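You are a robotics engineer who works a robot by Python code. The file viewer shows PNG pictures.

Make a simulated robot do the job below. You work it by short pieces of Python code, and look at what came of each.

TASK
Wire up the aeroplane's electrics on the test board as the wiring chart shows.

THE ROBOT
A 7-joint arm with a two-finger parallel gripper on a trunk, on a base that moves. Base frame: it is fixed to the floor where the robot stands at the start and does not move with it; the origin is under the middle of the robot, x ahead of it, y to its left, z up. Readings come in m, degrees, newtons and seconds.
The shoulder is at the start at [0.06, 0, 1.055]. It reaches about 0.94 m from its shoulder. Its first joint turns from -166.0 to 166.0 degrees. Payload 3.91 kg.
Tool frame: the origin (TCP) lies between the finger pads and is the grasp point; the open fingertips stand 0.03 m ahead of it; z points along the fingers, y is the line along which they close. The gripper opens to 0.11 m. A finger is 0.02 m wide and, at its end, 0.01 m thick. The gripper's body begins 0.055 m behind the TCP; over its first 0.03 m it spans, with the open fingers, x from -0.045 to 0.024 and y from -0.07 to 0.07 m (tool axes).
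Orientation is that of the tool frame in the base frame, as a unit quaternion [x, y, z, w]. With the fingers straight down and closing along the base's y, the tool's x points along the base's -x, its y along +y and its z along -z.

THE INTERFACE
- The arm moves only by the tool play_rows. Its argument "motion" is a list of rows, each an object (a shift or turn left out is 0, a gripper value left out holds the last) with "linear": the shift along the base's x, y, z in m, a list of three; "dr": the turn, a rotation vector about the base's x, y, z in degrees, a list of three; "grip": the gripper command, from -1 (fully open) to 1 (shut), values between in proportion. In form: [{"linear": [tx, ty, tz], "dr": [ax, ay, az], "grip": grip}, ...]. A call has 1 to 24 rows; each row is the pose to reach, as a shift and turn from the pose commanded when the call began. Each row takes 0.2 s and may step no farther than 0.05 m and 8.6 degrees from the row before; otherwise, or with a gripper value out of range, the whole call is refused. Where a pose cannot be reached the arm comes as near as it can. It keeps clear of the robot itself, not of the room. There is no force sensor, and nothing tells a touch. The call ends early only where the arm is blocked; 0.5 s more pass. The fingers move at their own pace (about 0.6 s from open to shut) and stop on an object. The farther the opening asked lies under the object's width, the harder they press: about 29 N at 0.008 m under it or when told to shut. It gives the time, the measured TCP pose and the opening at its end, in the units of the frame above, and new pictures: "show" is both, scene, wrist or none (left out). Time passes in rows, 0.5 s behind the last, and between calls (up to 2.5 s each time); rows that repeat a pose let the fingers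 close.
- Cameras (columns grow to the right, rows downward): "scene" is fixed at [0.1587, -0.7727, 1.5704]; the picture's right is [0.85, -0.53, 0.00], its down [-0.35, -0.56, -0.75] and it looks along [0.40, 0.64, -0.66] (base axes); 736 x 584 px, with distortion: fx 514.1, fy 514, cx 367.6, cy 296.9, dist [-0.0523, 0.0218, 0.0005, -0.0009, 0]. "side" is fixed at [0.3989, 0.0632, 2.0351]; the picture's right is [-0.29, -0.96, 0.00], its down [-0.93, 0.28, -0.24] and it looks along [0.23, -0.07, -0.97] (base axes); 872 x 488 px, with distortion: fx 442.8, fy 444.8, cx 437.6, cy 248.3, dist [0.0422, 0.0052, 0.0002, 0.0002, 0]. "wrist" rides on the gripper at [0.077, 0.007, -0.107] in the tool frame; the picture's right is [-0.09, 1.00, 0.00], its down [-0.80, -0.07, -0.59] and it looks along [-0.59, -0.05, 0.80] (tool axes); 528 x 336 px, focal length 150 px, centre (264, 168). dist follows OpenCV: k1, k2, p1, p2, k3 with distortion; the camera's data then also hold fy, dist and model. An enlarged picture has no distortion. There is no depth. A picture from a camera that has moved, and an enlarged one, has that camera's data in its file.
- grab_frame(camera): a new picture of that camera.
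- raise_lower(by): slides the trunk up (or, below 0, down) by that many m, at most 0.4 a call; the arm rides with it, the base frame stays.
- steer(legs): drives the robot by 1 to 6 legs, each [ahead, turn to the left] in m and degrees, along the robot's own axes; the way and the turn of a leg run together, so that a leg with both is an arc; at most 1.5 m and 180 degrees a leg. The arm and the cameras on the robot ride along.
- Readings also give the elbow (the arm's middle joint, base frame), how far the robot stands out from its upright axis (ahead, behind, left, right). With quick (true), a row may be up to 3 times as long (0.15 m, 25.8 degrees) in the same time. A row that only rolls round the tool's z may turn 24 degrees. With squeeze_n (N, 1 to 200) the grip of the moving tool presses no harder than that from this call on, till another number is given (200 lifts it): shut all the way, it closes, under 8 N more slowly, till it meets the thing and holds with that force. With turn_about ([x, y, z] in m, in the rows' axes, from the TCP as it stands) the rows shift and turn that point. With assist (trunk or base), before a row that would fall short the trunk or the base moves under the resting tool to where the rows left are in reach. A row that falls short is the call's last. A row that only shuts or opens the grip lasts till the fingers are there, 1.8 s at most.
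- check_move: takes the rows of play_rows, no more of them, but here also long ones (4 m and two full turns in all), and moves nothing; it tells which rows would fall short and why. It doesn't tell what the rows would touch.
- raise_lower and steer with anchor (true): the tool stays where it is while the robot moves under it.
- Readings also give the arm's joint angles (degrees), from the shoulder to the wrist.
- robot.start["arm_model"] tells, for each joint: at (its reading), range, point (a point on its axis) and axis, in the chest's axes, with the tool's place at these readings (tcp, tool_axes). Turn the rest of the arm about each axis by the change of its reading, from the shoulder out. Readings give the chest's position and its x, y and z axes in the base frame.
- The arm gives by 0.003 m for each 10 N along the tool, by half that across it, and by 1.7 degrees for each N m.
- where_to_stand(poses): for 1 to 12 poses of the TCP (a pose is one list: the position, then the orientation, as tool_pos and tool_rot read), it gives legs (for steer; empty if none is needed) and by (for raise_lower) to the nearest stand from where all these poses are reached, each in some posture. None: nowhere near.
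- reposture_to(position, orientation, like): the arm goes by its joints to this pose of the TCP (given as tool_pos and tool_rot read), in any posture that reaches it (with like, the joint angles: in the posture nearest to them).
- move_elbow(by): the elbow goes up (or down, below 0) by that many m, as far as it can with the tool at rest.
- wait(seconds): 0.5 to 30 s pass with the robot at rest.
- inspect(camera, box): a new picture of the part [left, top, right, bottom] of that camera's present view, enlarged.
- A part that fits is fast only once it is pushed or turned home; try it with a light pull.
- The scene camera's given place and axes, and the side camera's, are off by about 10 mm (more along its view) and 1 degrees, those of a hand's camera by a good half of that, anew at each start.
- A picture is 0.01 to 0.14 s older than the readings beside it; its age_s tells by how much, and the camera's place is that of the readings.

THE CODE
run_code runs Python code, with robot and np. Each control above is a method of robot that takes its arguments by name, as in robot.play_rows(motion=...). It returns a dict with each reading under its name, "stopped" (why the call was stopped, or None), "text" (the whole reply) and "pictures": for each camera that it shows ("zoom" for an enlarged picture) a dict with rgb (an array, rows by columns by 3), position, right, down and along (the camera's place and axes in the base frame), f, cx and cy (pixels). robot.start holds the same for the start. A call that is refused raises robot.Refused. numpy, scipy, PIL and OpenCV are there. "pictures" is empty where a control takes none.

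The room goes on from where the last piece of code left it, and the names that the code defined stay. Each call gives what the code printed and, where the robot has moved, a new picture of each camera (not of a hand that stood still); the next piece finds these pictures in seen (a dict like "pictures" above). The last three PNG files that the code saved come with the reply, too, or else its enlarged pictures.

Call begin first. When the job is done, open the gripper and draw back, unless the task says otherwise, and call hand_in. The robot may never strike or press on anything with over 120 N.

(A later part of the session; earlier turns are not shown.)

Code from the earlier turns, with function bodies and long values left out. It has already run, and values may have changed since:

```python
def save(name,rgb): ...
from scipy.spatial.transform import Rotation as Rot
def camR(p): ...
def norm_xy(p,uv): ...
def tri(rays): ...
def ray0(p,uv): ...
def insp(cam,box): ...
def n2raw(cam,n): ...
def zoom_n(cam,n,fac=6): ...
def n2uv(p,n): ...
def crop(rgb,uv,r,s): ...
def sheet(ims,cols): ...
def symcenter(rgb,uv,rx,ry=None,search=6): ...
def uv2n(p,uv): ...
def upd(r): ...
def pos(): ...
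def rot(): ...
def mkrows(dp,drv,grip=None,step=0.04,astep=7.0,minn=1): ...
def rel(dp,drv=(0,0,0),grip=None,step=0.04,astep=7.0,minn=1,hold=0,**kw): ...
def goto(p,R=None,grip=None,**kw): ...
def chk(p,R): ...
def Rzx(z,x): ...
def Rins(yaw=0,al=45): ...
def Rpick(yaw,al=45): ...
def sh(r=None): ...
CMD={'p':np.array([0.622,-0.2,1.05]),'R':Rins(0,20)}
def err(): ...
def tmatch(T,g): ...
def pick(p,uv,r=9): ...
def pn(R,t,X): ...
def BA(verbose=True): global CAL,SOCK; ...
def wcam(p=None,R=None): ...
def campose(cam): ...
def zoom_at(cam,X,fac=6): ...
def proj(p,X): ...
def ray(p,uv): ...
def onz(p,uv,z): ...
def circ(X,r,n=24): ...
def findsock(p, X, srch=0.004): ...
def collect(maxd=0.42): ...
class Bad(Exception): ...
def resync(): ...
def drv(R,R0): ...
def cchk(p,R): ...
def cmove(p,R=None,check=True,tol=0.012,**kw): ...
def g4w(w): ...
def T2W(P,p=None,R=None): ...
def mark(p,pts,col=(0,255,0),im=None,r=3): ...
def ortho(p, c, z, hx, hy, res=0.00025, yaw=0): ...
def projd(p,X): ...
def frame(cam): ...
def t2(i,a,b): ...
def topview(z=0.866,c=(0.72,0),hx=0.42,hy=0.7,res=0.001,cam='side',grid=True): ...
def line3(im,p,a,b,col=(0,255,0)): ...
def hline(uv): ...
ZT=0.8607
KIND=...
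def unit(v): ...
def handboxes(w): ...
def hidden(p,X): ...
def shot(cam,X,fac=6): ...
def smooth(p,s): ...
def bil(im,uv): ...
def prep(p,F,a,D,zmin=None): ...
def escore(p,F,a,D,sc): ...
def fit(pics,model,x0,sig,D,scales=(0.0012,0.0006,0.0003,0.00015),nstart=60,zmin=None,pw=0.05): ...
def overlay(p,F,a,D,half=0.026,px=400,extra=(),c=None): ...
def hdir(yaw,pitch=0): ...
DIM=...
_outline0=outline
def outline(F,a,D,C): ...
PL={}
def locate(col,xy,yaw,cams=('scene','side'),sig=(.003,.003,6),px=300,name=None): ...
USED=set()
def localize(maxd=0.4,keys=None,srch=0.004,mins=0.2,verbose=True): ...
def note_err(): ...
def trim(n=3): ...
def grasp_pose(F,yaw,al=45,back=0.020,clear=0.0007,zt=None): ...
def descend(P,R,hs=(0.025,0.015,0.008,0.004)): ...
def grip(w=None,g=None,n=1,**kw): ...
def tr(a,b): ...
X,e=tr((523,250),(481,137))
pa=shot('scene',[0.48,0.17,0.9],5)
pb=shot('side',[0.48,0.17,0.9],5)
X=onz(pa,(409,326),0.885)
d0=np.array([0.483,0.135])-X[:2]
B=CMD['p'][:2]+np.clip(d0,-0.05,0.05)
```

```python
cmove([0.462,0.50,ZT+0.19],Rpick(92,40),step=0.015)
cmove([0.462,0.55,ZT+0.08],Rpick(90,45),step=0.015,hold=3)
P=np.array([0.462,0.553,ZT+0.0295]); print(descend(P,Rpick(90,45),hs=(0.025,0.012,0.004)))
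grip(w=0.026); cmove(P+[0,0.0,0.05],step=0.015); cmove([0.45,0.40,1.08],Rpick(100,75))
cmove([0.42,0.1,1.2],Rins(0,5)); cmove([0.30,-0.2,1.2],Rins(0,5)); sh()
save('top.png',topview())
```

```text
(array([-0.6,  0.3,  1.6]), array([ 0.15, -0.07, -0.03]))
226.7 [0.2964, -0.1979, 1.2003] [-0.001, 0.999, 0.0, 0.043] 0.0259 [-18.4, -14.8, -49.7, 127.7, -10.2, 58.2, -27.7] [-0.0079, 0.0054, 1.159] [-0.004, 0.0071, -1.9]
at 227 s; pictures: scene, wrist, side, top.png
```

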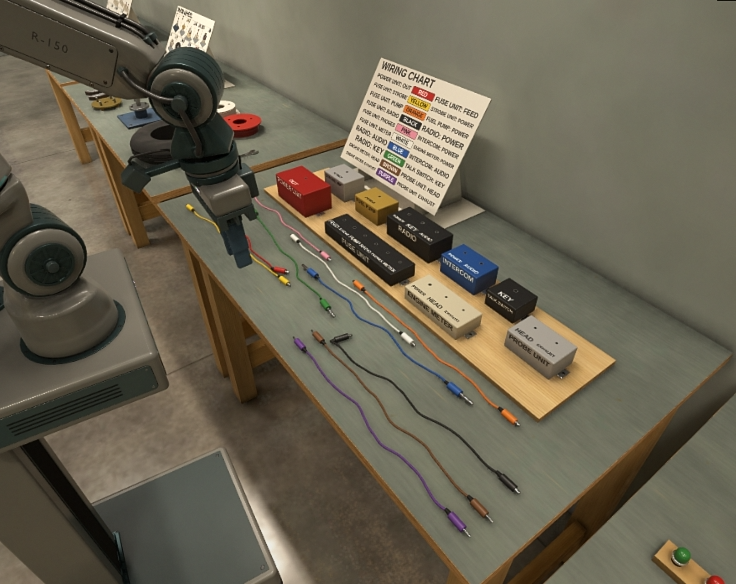

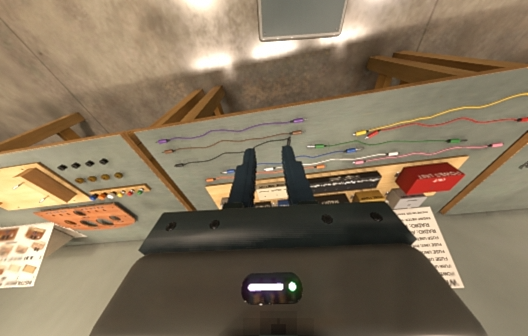

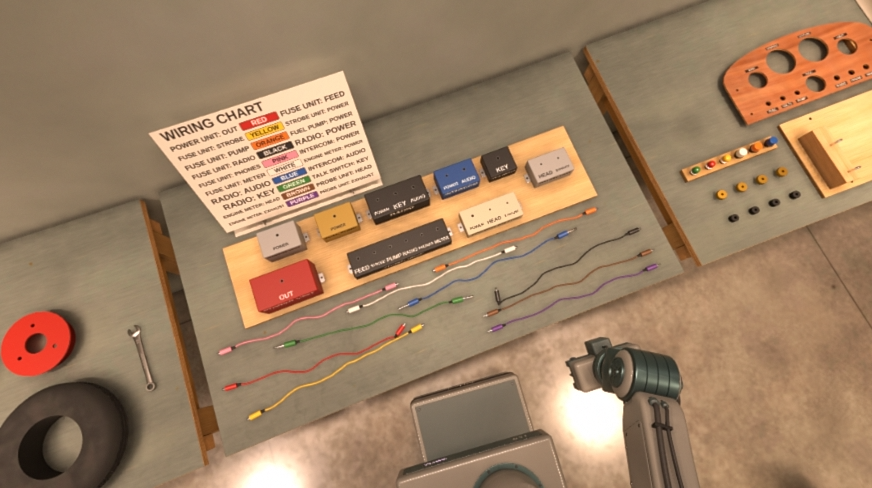

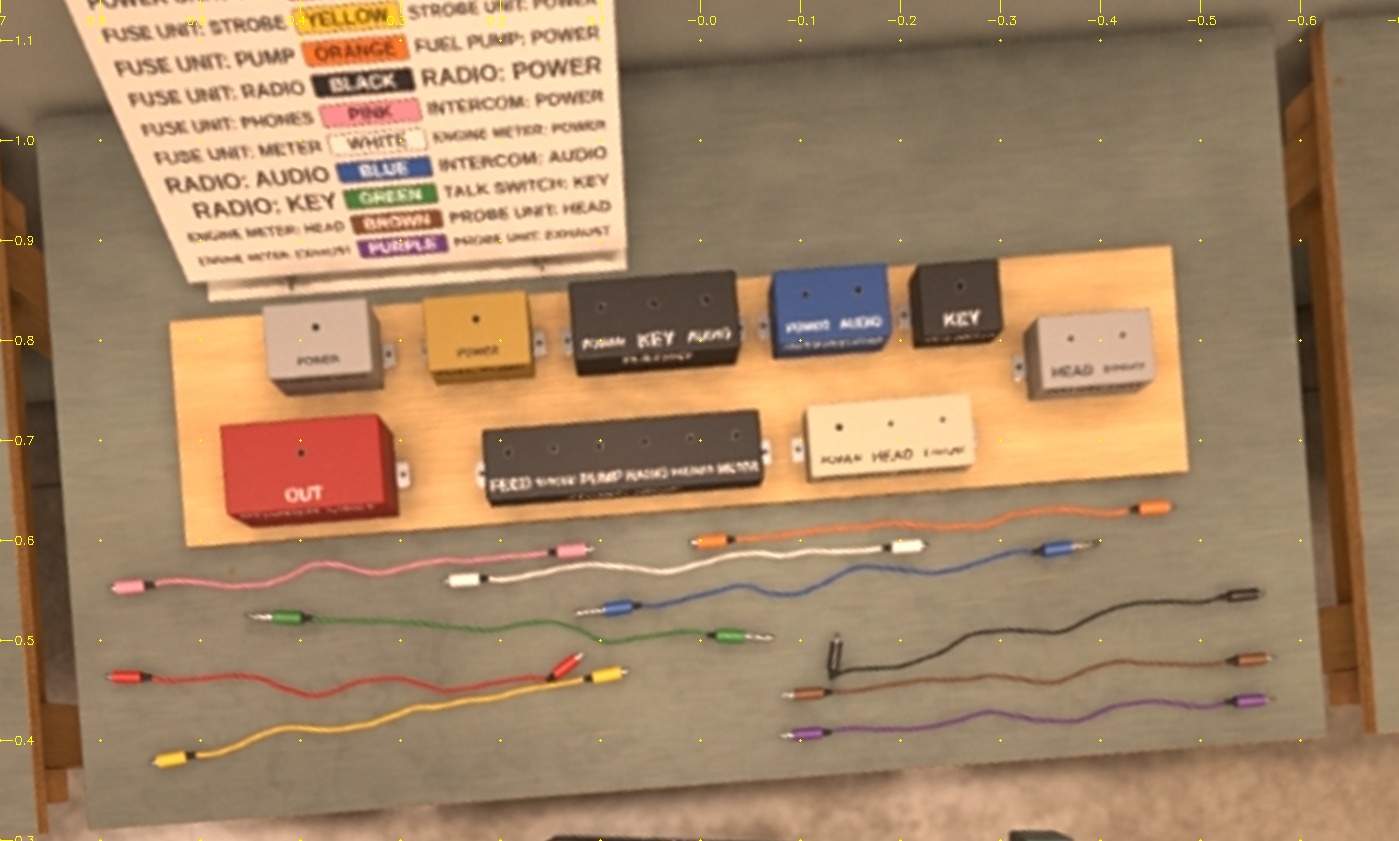

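```python
cs=CAL['side'][1]
def tv(uv,z):
    X=np.array([1.14-uv[1]/1000,0.7-uv[0]/1000]); return cs[:2]+(X-cs[:2])*(cs[2]-z)/(cs[2]-0.866)
BY=np.radians(4.33); BR=np.array([[np.cos(BY),np.sin(BY)],[-np.sin(BY),np.cos(BY)]])
BOX={}
for k,z,cn in [('power',0.9427,[(221,426),(378,415),(385,503),(229,514)]),('fuse',0.9077,[(483,431),(758,410),(762,470),(488,492)]),('em',0.9077,[(806,405),(969,395),(974,459),(810,470)]),('strobe',0.9326,[(263,306),(370,299),(375,374),(268,381)]),('pump',0.9226,[(424,298),(527,291),(532,364),(428,370)]),('radio',0.9276,[(569,283),(735,271),(740,345),(574,358)]),('ic',0.9225,[(770,273),(886,265),(891,335),(775,342)]),('talk',0.9126,[(912,265),(997,259),(1003,330),(917,336)]),('probe',0.9177,[(1035,317),(1149,309),(1154,380),(1040,388)]),('board',0.8727,[(170,322),(1171,246),(1188,470),(187,546)])]:
    Q=np.array([BR@tv(c,z) for c in cn]); BOX[k]=(np.r_[Q.min(0),0.8],np.r_[Q.max(0),z])
BOX['table']=(np.array([0.36,-0.66,0.8]),np.array([1.08,0.6,ZT])); BOX['wall']=(np.array([1.085,-2,0]),np.array([2,2,3]))
print('chart',tr((430,217),(382,186)),tr((492,98),(343,71)),tr((384,58),(149,133)),tr((340,160),(226,234)))
def handpts(w):
    B={'finger':[],'body':[([-0.024,-0.064,-0.11],[0.024,0.064,-0.055]),([-0.046,-0.022,-0.12],[-0.02,0.022,-0.07]),([-0.045,-0.045,-0.14],[0.045,0.045,-0.11]),([-0.06,-0.06,-0.26],[0.06,0.06,-0.15])],'cam':[([0.062,-0.018,-0.14],[0.11,0.022,-0.097])]}
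    for s in(-1,1):
        for (z0,z1,t) in [(0.008,0.03,0.0105),(-0.055,0.008,0.019)]:
            y=sorted([s*(w/2),s*(w/2+t)]); B['finger'].append(([-0.01,y[0],z0],[0.01,y[1],z1]))
    return {k:np.concatenate([np.stack(np.meshgrid(*[np.linspace(l,h,max(2,int((h-l)/0.006)+1)) for l,h in zip(lo,hi)]),-1).reshape(-1,3) for lo,hi in v]) for k,v in B.items()}
def clearance(P,R,w,lim=0.02,skip=()):
    out={}
    for part,pts in handpts(w).items():
        W=P+R.apply(pts); Q=np.c_[W[:,:2]@BR.T,W[:,2]]
        for k,(lo,hi) in BOX.items():
            d=np.maximum(lo-Q,Q-hi); d=(np.linalg.norm(np.maximum(d,0),axis=1)+np.minimum(d.max(1),0)).min()
            if d<lim: out[part+'/'+k]=round(d*1000,1)
        for k in USED:
            if k in skip: continue
            d=np.hypot(np.maximum(np.linalg.norm(W[:,:2]-SOCK[k][:2],axis=1)-0.007,0),np.maximum(W[:,2]-SOCK[k][2]-0.039,0)).min()
            if d<lim: out[part+'/plug '+k]=round(d*1000,1)
        m=(Q[:,1]>0.0)&(Q[:,1]<0.47)&(Q[:,2]<1.26)
        if m.any():
            d=((CH0+CHS*(Q[m,2]-0.89)-Q[m,0])/np.hypot(1,CHS)).min()
            if d<lim+0.01: out[part+'/chart']=round(d*1000,1)
    return {k:float(v) for k,v in out.items()}
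a_=tr((430,217),(382,186))[0]; b_=tr((492,98),(343,71))[0]; qa=BR@a_[:2]; qb=BR@b_[:2]
CHS=(qb[0]-qa[0])/(b_[2]-a_[2]); CH0=qa[0]+CHS*(0.89-a_[2]); print(qa,qb,CHS,CH0)
r=upd(robot.steer(legs=[[0.08,2]])); resync(); sh()
o=locate('blue',(0.5914,-0.3715),-84,name='blueR')[2]+locate('blue',(0.529,0.095),98,name='blueL')[2]
save('a.png',sheet(o,4))
for n in ['blueR','blueL']: print(n,clearance(*grasp_pose(*PL[n]),0.028))
```

```text
chart (array([0.8509, 0.0727, 0.9153]), [0.004425419920795433, 0.004425419920795243]) (array([1.0186, 0.0824, 1.1767]), [0.0011136826569199106, 0.0011136826569200107]) (array([0.9935, 0.5019, 1.1714]), [0.00316053048865663, 0.00316053048865666]) (array([0.8401, 0.4991, 0.9009]), [0.0002109700384242901, 0.00021097003842453183])
[0.8539 0.0082] [1.0219 0.0052] 0.6426154929510397 0.8376565160048731
228.2 [0.3804, -0.1894, 1.2008] [-0.018, 0.999, 0.0, 0.043] 0.0259 [-18.3, -14.9, -49.7, 127.6, -10.2, 58.3, -27.7] [0.0704, 0.0042, 1.1588] [0.0709, 0.0016, 0.1]
blue [ 0.5919 -0.3713  0.8677] -82.4 16.6
blue [0.529  0.0948 0.8677] 97.6 16.9
blueR {'finger/table': 0.7}
blueL {'finger/table': 0.7}
at 228 s; pictures: scene, wrist, side, a.png
```

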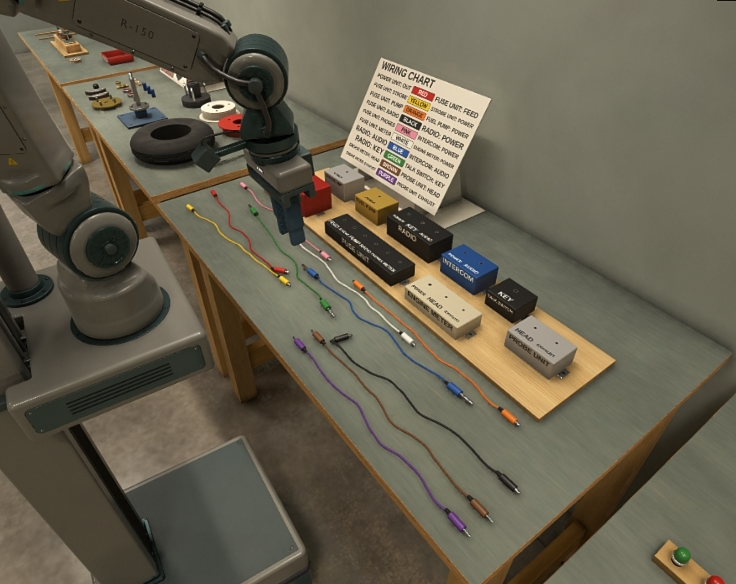

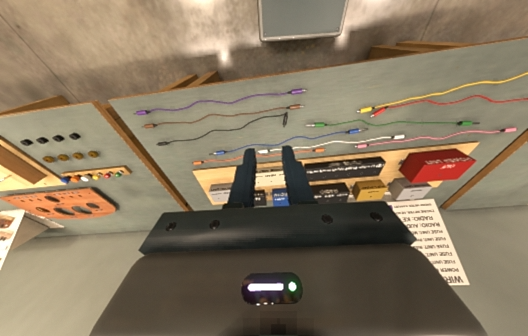

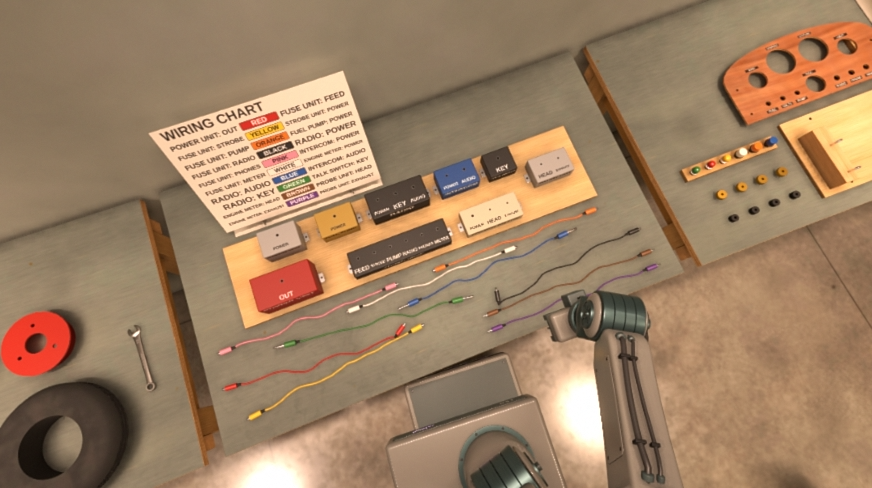

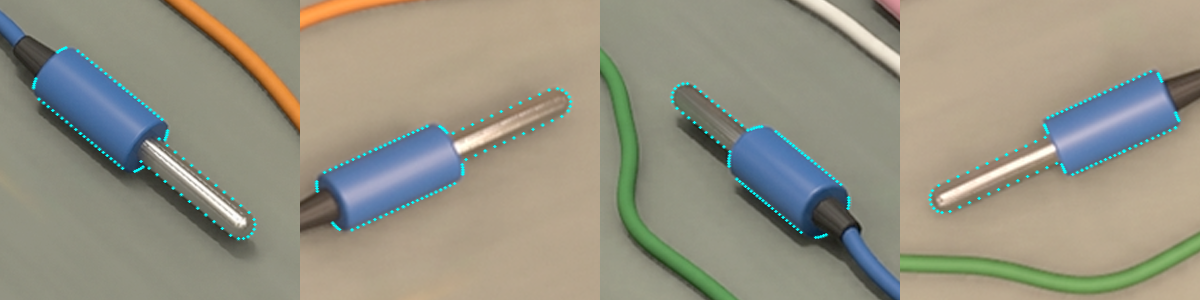

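```python
HELD={}
def route(P,R,zsafe=None,step=0.035):
    """go up to zsafe, across, turning by way of the plain downward attitude if the turn is large"""
    zs=max(CMD['p'][2],P[2]) if zsafe is None else zsafe
    if CMD['p'][2]<zs-0.005: cmove([CMD['p'][0],CMD['p'][1],zs],step=step)
    if np.linalg.norm(drv(R,CMD['R']))>125:
        mid=(CMD['p']+np.array(P))/2; mid[2]=zs; cmove(mid,Rins(0,10),step=step)
    cmove([P[0],P[1],zs],R,step=step)
    if abs(P[2]-zs)>1e-4: cmove(P,R,step=step)
def pickup(col,name,al=45,back=0.0195,w=0.027,zsafe=1.08,dyaw=0,zt=None,lift=0.03,roll=0):
    F,yaw=PL[name]; G=F-back*hdir(yaw); yaw2=yaw+dyaw; F2=G+back*hdir(yaw2)
    P,R=grasp_pose(F2,yaw2,al,back,zt=zt)
    c=clearance(P,R,w); print('clear',c)
    if min(v for k,v in c.items())<0: raise Bad('clearance')
    grip(w=w); route(P+[0,0,0.06],R,zsafe); cmove(P+[0,0,0.04],R,hold=3,minn=2); note_err(); trim(1)
    Fw,yw,o=locate(col,F,yaw,cams=['wrist'],name='tmp',sig=(.002,.002,3)); dv=Fw-F; print('wrist-fixed',(dv*1000).round(1))
    if np.linalg.norm(dv)>0.005: save('a.png',o[0]); raise Bad('plug not where expected')
    print(descend(P,R,hs=(0.022,0.012,0.004)))
    grip(w=0.018); wd=grip(g=1,n=3,squeeze_n=200); print('width',wd,err())
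    Ft=CMD['R'].inv().apply(F2-CMD['p']); Ft[1]=0
    HELD.update(col=col,F=Ft,a=CMD['R'].inv().apply(hdir(yaw2)),D=DIM[KIND[col]])
    if not 0.008<wd<0.0145: raise Bad('width')
    cmove(CMD['p']+[0,0,lift],step=0.015,hold=3)
    return o
def perp(a):
    u=unit(np.cross([0,1,0],a)); return u,np.cross(a,u)
def inhand(cams=('wrist','scene','side'),sig=(.0007,.001,.0005,1.5,1.5),px=330,loc=True,sigt=0.0007,zmin=None,extra=(),keys=None,update=True):
    D=HELD['D']; tp,tR=pos(),rot(); d=localize(keys=keys,mins=0.12) if loc else None
    if d is not None: tp,tR=tp+d[3:],Rot.from_rotvec(d[:3])*tR; sigt=0.0003
    Ft,at=HELD['F'],HELD['a']; u,v=perp(at); Fw=tp+tR.apply(Ft); aw=tR.apply(at)
    pics=[shot(c,Fw+aw*(D['pl']-D['L'])/2,6 if c!='wrist' else (4 if D['pl']>0.02 else 5)) for c in cams]
    for p in pics:
        p['tp'],p['tR']=tp,tR
        if p['cam']=='wrist': p['R'],p['t']=wcam(tp,tR)
    G=Ft-0.0195*at
    def tool(x):
        a=unit(at+np.radians(x[3])*u+np.radians(x[4])*v); return G+x[0]*u+x[1]*at+x[2]*v+0.0195*a,a
    def mdl(x):
        F,a=tool(x); return tp+tR.apply(F),tR.apply(a)
    x,sc=fit(pics,mdl,np.zeros(5),sig,D,scales=(0.0007,0.0003,0.00015),nstart=60,zmin=zmin,pw=0.1)
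    F,a=mdl(x); print('inhand d(mm,deg)',(x[:3]*1000).round(2),x[3:].round(2),'score',round(sc,1))
    if update: HELD['F'],HELD['a']=tool(x)
    HELD['pics']=pics; HELD['tp'],HELD['tR']=tp,tR
    return F,a,[overlay(p,F,a,D,px=px,extra=extra) for p in pics]
o=pickup('blue','blueR'); sh()
F,a,o2=inhand(loc=False); print(HELD['F'],HELD['a']); save('a.png',sheet(o+o2,4))
```

```text
clear {'finger/table': 0.7}
blue [ 0.593  -0.3709  0.8677] -82.2 6.9
wrist-fixed [1.1 0.4 0. ]
(array([-0.1,  0.1, -0.3]), array([0.01, 0.03, 0.11]))
width 0.0123 (array([ 0.1,  0.1, -0.5]), array([0.01, 0.03, 0.11]))
242.8 [0.5859, -0.3366, 0.9202] [0.696, -0.608, 0.288, 0.252] 0.0123 [-11.7, 63.6, -47.8, 108.5, -26.3, 2.9, -80.1] [0.0708, 0.0042, 1.1585] [0.071, 0.0016, 0.1]
inhand d(mm,deg) [-0.43  0.35  0.05] [-1.26 -1.11] score 11.2
[ 0.0079 -0.0003  0.0402] [ 0.6912 -0.0194  0.7224]
at 243 s; pictures: scene, wrist, side, a.png
```

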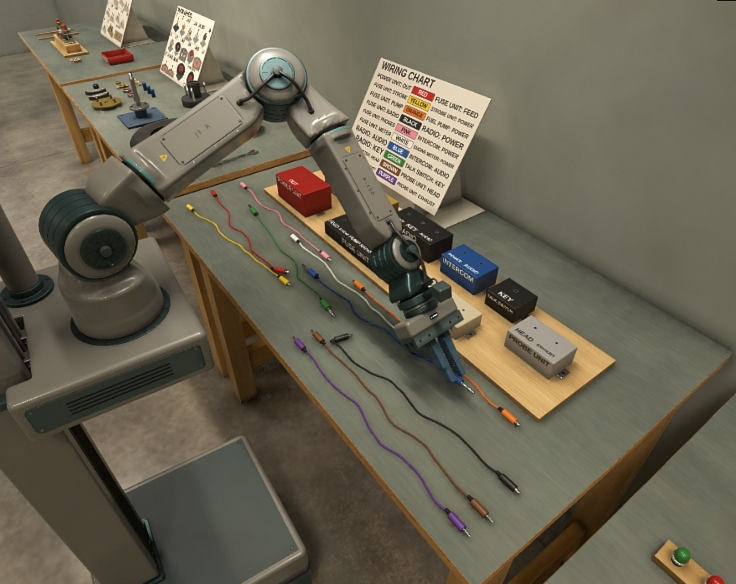

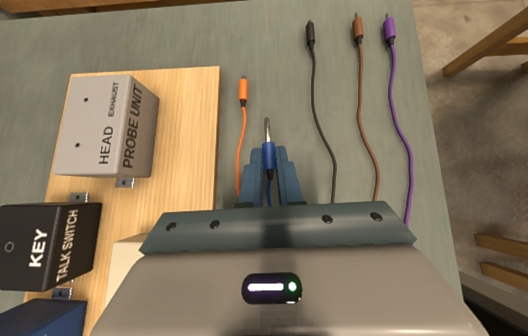

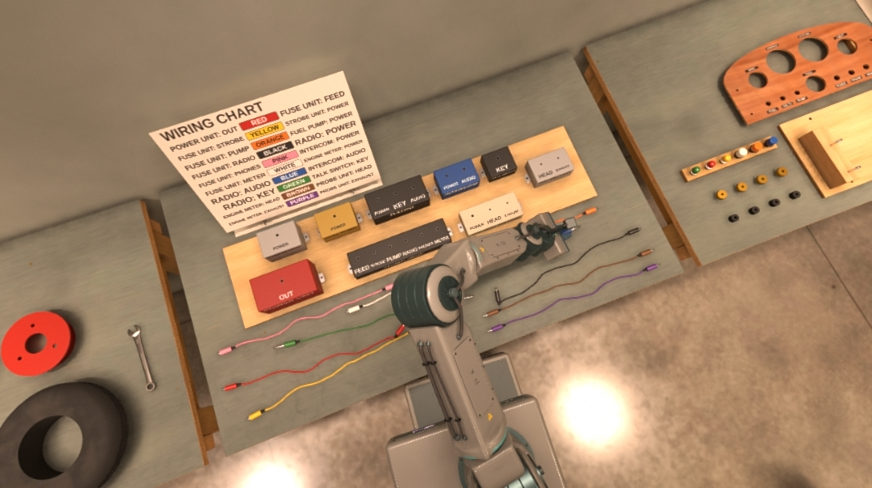

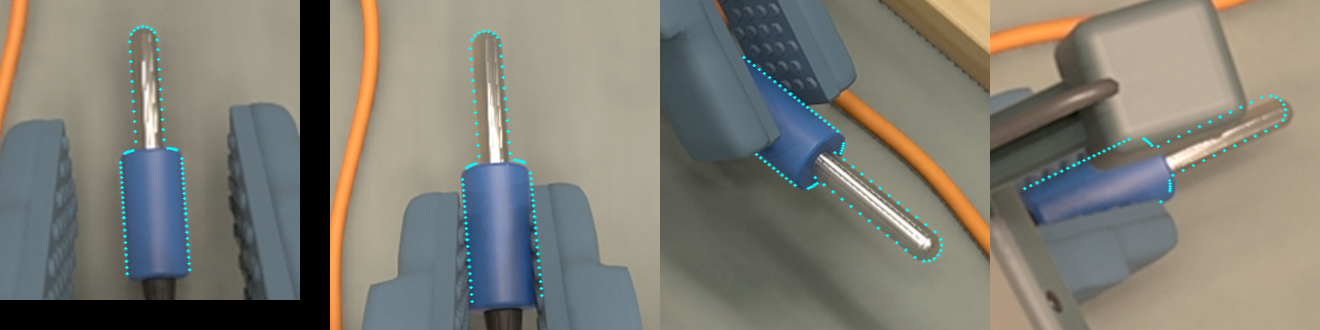

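```python
_hb0=handboxes
def handboxes(w): return _hb0(w)+[([0.062,-0.018,-0.14],[0.11,0.022,-0.097]),([0.03,-0.008,-0.135],[0.07,0.012,-0.12])]
def ins_pose(k,h,yaw,off=(0,0)):
    """tool pose with the plug upright and its tip h above socket k"""
    R=Rins(yaw,45); a=R.apply(HELD['a']); ax=np.cross(a,[0,0,-1.]); R=Rot.from_rotvec(unit(ax)*np.arccos(np.clip(-a[2],-1,1)))*R if np.linalg.norm(ax)>1e-9 else R
    S=SOCK[k] if isinstance(k,str) else np.array(k,float)
    return S+[off[0],off[1],h+HELD['D']['pl']]-R.apply(HELD['F']),R
def report(k,F,a):
    T=F+a*HELD['D']['pl']; print('tip-socket mm',((T-SOCK[k])*1000).round(2),'tilt deg',np.degrees(a[:2]).round(2)); return T
k='ic_audio'; yaw=-10
P,R=ins_pose(k,0.012,yaw); print(clearance(*ins_pose(k,-0.03,yaw),0.025)); print(cchk(P,R))
cmove([0.60,-0.28,1.04],step=0.025)
cmove([0.70,-0.18,1.07],Rins(-30,30),step=0.025); sh()
cmove(P+[0,0,0.04],R,step=0.025,hold=2); cmove(P+[0,0,0.01],R,step=0.015,hold=3); note_err(); trim(1); cmove(P,R,hold=3); sh()
F,a,o=inhand(extra=[circ(SOCK[k],0.004)]); report(k,F,a); save('a.png',sheet(o,3))
```

```text
{'finger/ic': 5.5}
every row is in reach
249.1 [0.701, -0.1788, 1.0701] [0.248, 0.933, -0.067, 0.251] 0.0122 [-13.1, 36.0, -38.0, 104.5, 41.3, 20.0, -19.8] [0.0697, 0.0042, 1.1588] [0.071, 0.0016, 0.1]
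253.0 [0.8028, -0.1438, 0.9977] [0.086, 0.924, -0.023, 0.373] 0.0122 [24.0, 46.9, 14.9, 95.6, 38.9, -7.1, -47.9] [0.0697, 0.004, 1.1588] [0.071, 0.0016, 0.1]
loc 5 true-reading mm [-0.4  0.1  0.4] deg [-0.06 -0.07  0.02] res 0.4
inhand d(mm,deg) [ 0.21 -0.25 -0.23] [1.31 0.91] score 2.8
tip-socket mm [-3.65  2.21 11.43] tilt deg [-0.92  1.18]
at 253 s; pictures: scene, wrist, side, a.png
```

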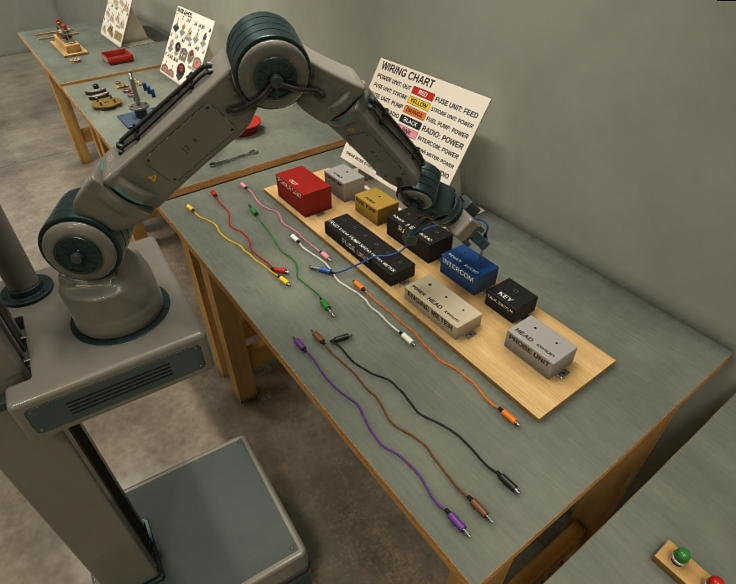

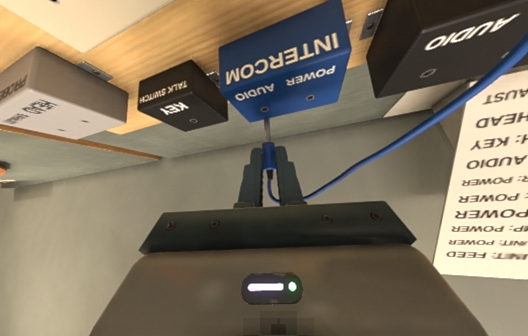

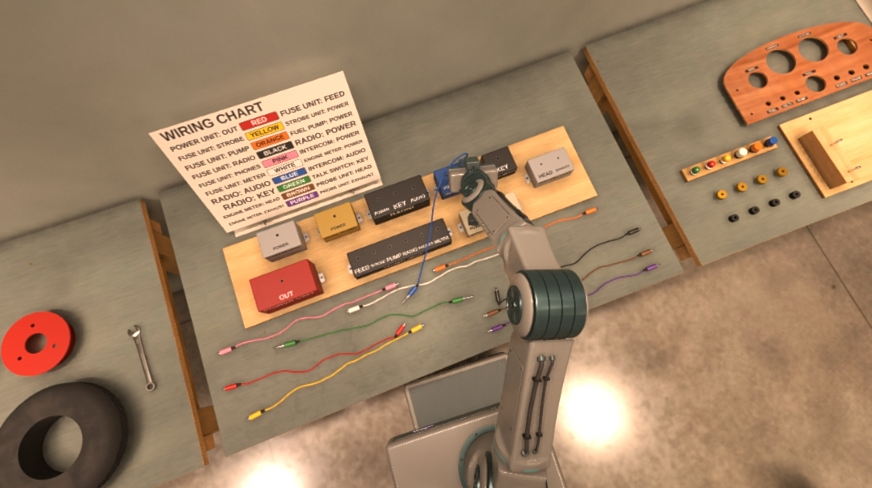

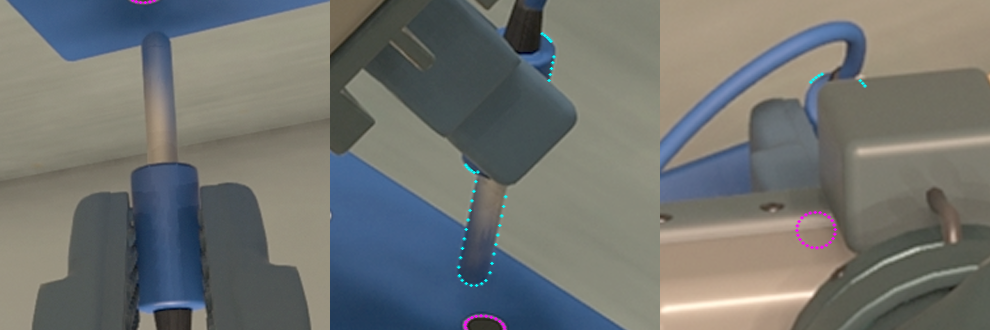

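```python
def hidden(p,X):
    Rm=p['tR'].inv(); o=Rm.apply(X-p['tp']); d=Rm.apply(p['t']-X); d=np.where(abs(d)<1e-9,1e-9,d); h=np.zeros(len(X),bool)
    for lo,hi in (_hb0 if p['cam']=='wrist' else handboxes)(p['w']):
        t0=(np.array(lo)-o)/d;t1=(np.array(hi)-o)/d; tn=np.minimum(t0,t1).max(1);tf=np.maximum(t0,t1).min(1)
        h|=(tn<tf)&(tf>0)&(tn<1)
    return h
PINW=[0.25]
def outline(F,a,D,C):
    s=_outline0(F,a,D,C)
    return [(P,N,w*((PINW[0] if abs(a[2])<0.5 else 0.8) if i in(4,5,6) else 1)) for i,(P,N,w) in enumerate(s)]
def correct(k,F,a,h,off=(0,0),gain=1.0):
    """turn the plug upright about its tip and put the tip h above the socket, relative to the commanded pose"""
    T=F+a*HELD['D']['pl']; ax=np.cross(a,[0,0,-1.]); dR=Rot.from_rotvec(ax*gain)
    newp=SOCK[k]+[off[0],off[1],h]+dR.apply(HELD['tp']-T)
    cmove(CMD['p']+(newp-HELD['tp']),dR*CMD['R'],hold=3,minn=2,step=0.004)
def measure(k,cams=('wrist','scene'),**kw):
    F,a,o=inhand(cams=cams,extra=[circ(SOCK[k],0.004)],zmin=SOCK[k][2]+0.0003,**kw); report(k,F,a); return F,a,o
F,a,o=measure(k); correct(k,F,a,0.003)
F,a,o2=measure(k); save('a.png',sheet(o+o2,4)); print(err())
```

```text
loc 5 true-reading mm [-0.4  0.1  0.4] deg [-0.06 -0.07  0.02] res 0.4
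inhand d(mm,deg) [ 0.48 -0.56 -0.86] [-0.12  0.88] score 7.4
tip-socket mm [-4.02  2.16 12.  ] tilt deg [-0.65  2.02]
loc 6 true-reading mm [-0.2 -0.3 -0.2] deg [-0.06  0.04 -0.08] res 0.4
inhand d(mm,deg) [-0.02 -0.02 -0.18] [-0.01  0.3 ] score 8.2
tip-socket mm [0.24 0.57 2.69] tilt deg [-0.24  0.48]
(array([-1.9,  1.9, -0.9]), array([0.29, 0.05, 0.01]))
at 254 s; pictures: scene, wrist, side, a.png
```

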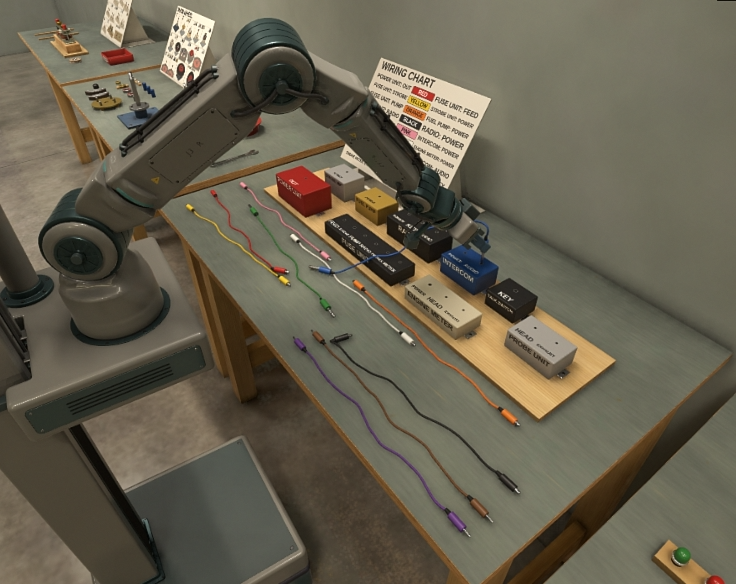

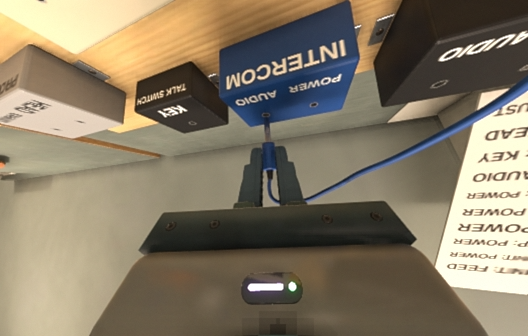

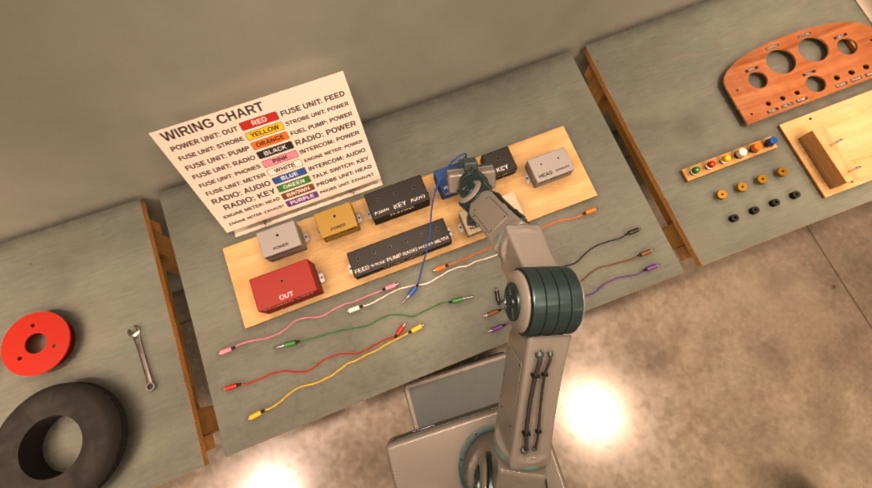

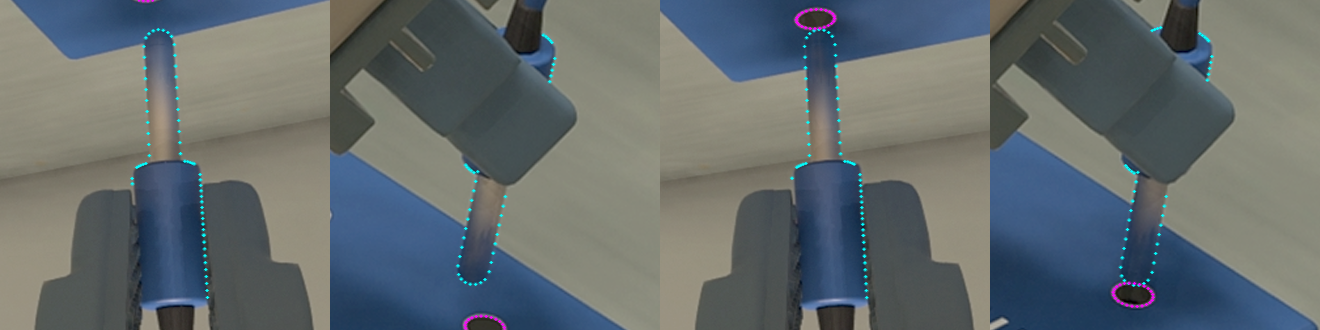

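```python
def _hb0(w):
    B=[([-0.024,-0.062,-0.14],[0.024,0.062,-0.055]),([-0.046,-0.02,-0.12],[-0.02,0.02,-0.07]),([-0.045,-0.045,-0.25],[0.045,0.045,-0.11])]
    for s in(-1,1):
        for (z0,z1,t) in [(0.008,0.03,0.0105),(-0.055,0.008,0.019)]:
            y=sorted([s*(w/2+0.0028),s*(w/2+t)]); B.append(([-0.0105,y[0],z0],[0.0105,y[1],z1]))
    return B
correct(k,F,a,0.001); e0=err()[0]; print(e0)
cmove(CMD['p']+[0,0,-0.005],step=0.001,hold=3); print(err())
cmove(CMD['p']+[0,0,-0.006],step=0.001,hold=3); print(err())
F,a,o=measure(k); save('a.png',sheet(o,2))
```

```text
[-1.1  2.5 -0.9]
(array([-2.4,  1.7, -0.3]), array([ 0.03,  0.21, -0.04]))
(array([-1.3,  1.1, -1.1]), array([0.15, 0.35, 0.01]))
loc 6 true-reading mm [-0.4  0.5  0.4] deg [-0.02  0.04 -0.03] res 0.4
inhand d(mm,deg) [ 0.12 -0.01  0.03] [-0.2   0.31] score 7.5
tip-socket mm [ 0.24  0.13 -9.68] tilt deg [-0.05  0.18]
at 259 s; pictures: scene, wrist, side, a.png
```

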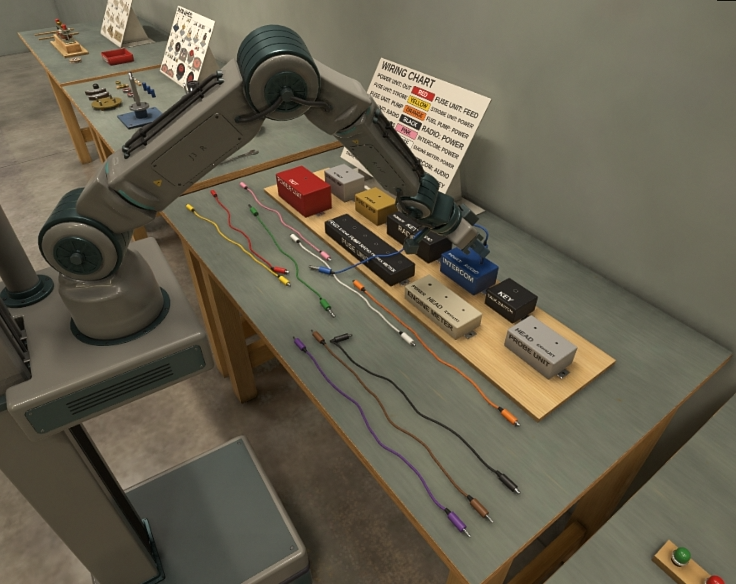

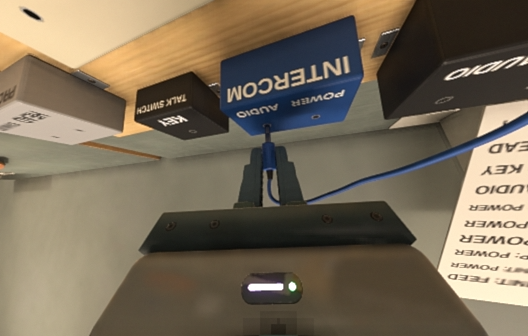

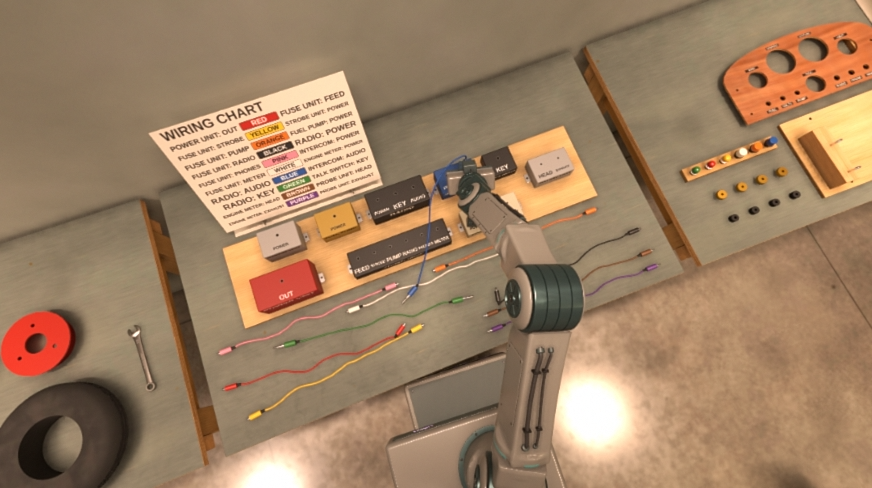

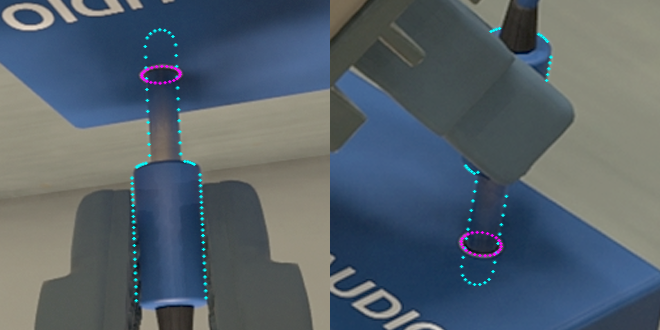

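```python
cmove(CMD['p']+[0,0,-0.012],step=0.002,hold=3); print(err())
F,a,o1=measure(k)
cmove(CMD['p']+[0,0,-0.0085],step=0.0015,hold=3); print(err())
F,a,o2=measure(k); save('a.png',sheet(o1+o2,4))
```

```text
(array([-1.2,  2.6,  1.7]), array([0.23, 0.08, 0.05]))
loc 5 true-reading mm [-0.8 -1.   0.7] deg [-0.15 -0.03 -0.1 ] res 0.3
inhand d(mm,deg) [-0.13  0.04  0.22] [-0.04  0.28] score 6.9
tip-socket mm [  0.48   0.42 -18.53] tilt deg [0.37 0.39]
(array([-2.4,  2.6,  4.2]), array([ 0.1 , -0.16,  0.01]))
loc 5 true-reading mm [ 0.2 -1.2 -1.4] deg [-0.08  0.01 -0.01] res 0.2
inhand d(mm,deg) [-0.23  0.11  0.06] [-0.29  0.08] score 5.7
tip-socket mm [  1.08   0.21 -26.58] tilt deg [0.88 0.36]
at 263 s; pictures: scene, wrist, side, a.png
```

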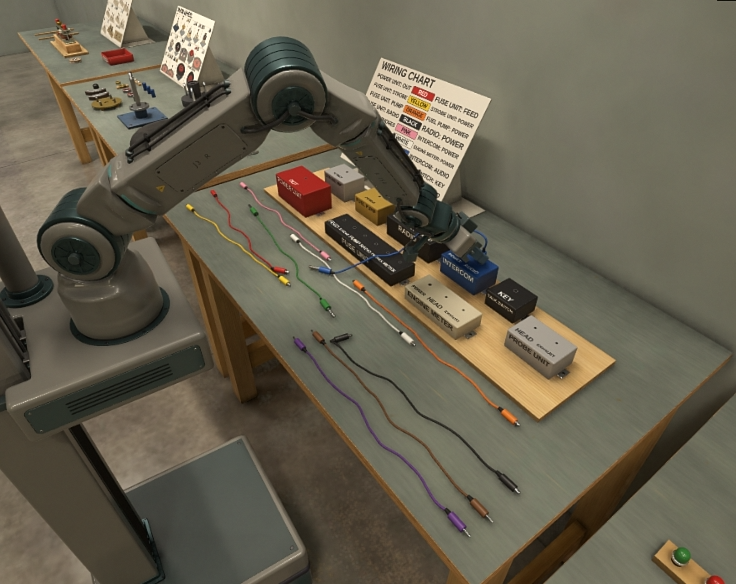

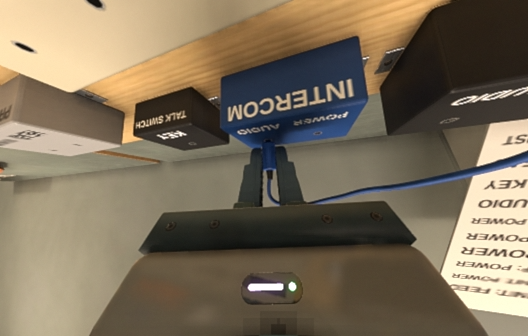

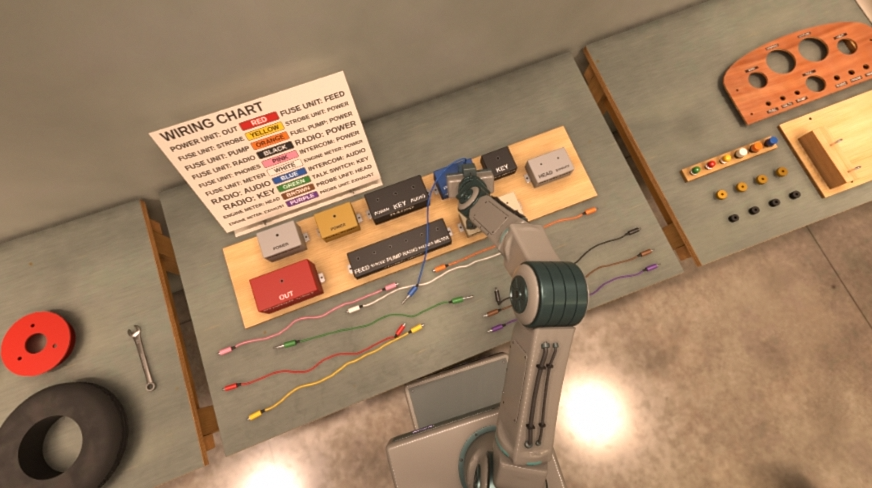

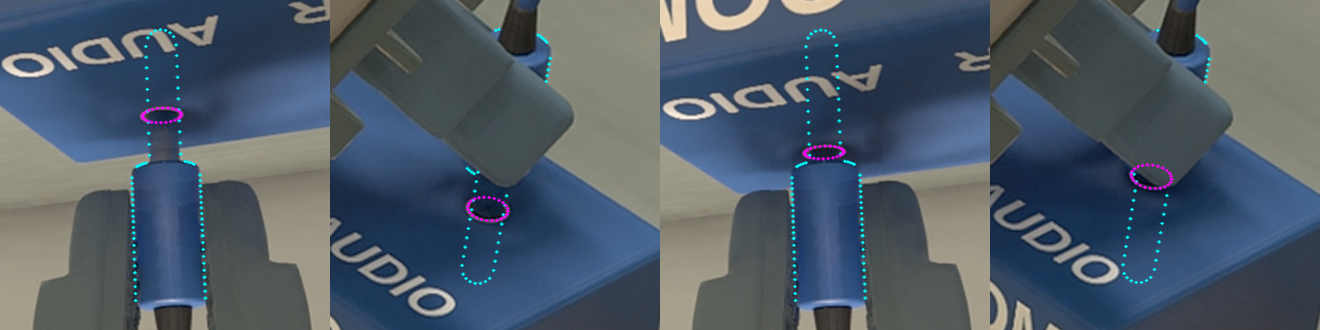

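```python
hv=hdir(yaw)
cmove(CMD['p']+[0,0,-0.004]+0.001*hv,step=0.001,hold=3); print(err())
F,a,o1=measure(k)
cmove(CMD['p']+[0,0,-0.002]+0.0005*hv,step=0.001,hold=3); print(err())
F,a,o2=measure(k); save('a.png',sheet(o1+o2,4))
```

```text
(array([-1.3,  0.7,  4.1]), array([0.13, 0.09, 0.01]))
loc 6 true-reading mm [-1.7  0.8  0.4] deg [-0.04 -0.1   0.02] res 0.3
inhand d(mm,deg) [-0.02 -0.01 -0.04] [-0.31  0.46] score 5.4
tip-socket mm [  1.42   0.49 -28.97] tilt deg [1.11 0.82]
(array([-3.6,  1.7,  5.2]), array([ 0.01, -0.05, -0.04]))
loc 6 true-reading mm [ 0.1 -0.1 -0.3] deg [-0.04 -0.06 -0.  ] res 0.3
inhand d(mm,deg) [ 0.07 -0.13 -0.04] [-0.34  0.31] score 4.7
tip-socket mm [  1.77   0.58 -30.36] tilt deg [1.61 0.96]
at 266 s; pictures: scene, wrist, side, a.png
```

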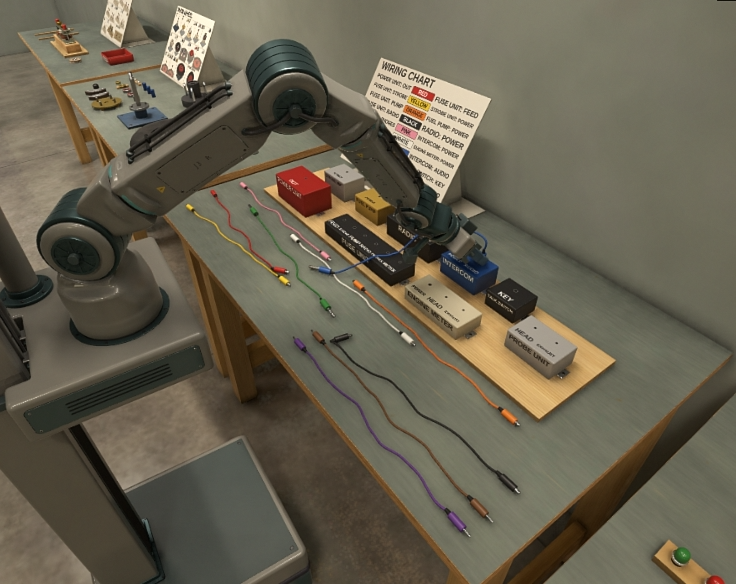

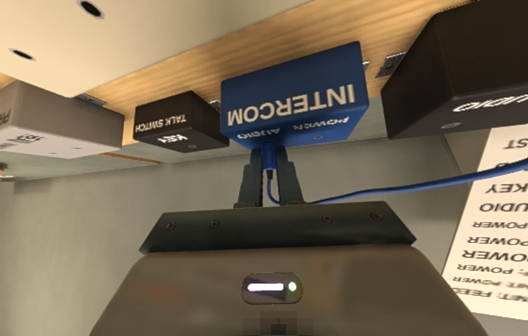

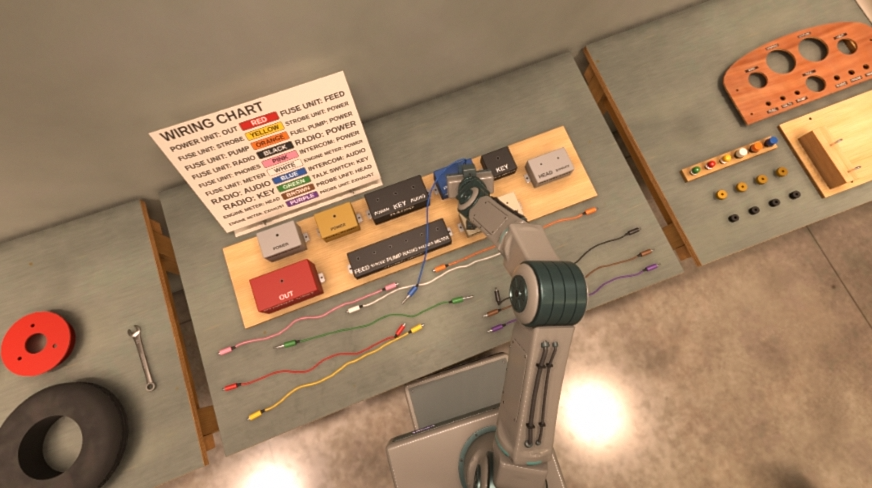

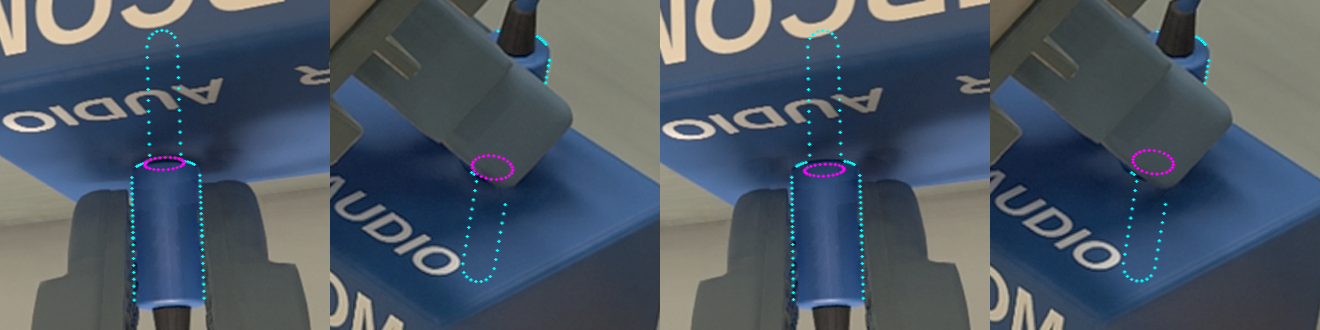

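```python
cmove(CMD['p']+[0,0,-0.0015]+0.0005*hv,step=0.001,hold=3); print(err())
F,a,o1=measure(k,update=False)
cmove(CMD['p']+[0,0,0.0065]-0.002*hv,step=0.002,hold=3); print(err())
grip(w=0.026); cmove(CMD['p']-0.045*CMD['R'].apply([0,0,1]),step=0.012,hold=2)
USED.add(k)
def seated(k,col,cams=('wrist','scene','side'),px=330):
    D=DIM[KIND[col]]; d=localize(mins=0.12,verbose=False); pics=[shot(c,SOCK[k]+[0,0,0.014],6 if c!='wrist' else 5) for c in cams]
    for p in pics:
        if p['cam']=='wrist' and d is not None: p['R'],p['t']=wcam(pos()+d[3:],Rot.from_rotvec(d[:3])*rot())
    D2=dict(D,pl=D['pr']+0.001)
    mdl=lambda x:(SOCK[k]+x[:3],unit([np.radians(x[3]),np.radians(x[4]),-1]))
    x,sc=fit(pics,mdl,np.zeros(5),[.0004,.0004,.002,1.5,1.5],D2,scales=(0.0007,0.0003,0.00015),zmin=SOCK[k][2]-0.001,pw=0.1)
    print('SEATED',k,col,'shoulder above face mm',round(x[2]*1000,2),'xy',(x[:2]*1000).round(2),'tilt',x[3:].round(1),'score',round(sc,1))
    return [overlay(p,*mdl(x),D2,px=px) for p in pics]
o=seated(k,'blue'); save('a.png',sheet(o1[:1]+o,4))
```

```text
(array([-4.2,  1.7,  6.6]), array([-0.01, -0.26, -0.03]))
loc 6 true-reading mm [ 0.1 -0.1 -0.3] deg [-0.1  -0.02 -0.05] res 0.2
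inhand d(mm,deg) [ 0.03 -0.23 -0.04] [-0.31  0.22] score 4.6
tip-socket mm [  2.14   0.62 -30.14] tilt deg [2.13 1.04]
(array([-1.9,  1.2,  0.3]), array([0.08, 0.1 , 0.11]))
SEATED ic_audio blue shoulder above face mm -0.52 xy [ 0.08 -0.04] tilt [-1.   0.1] score 16.6
at 271 s; pictures: scene, wrist, side, a.png
```

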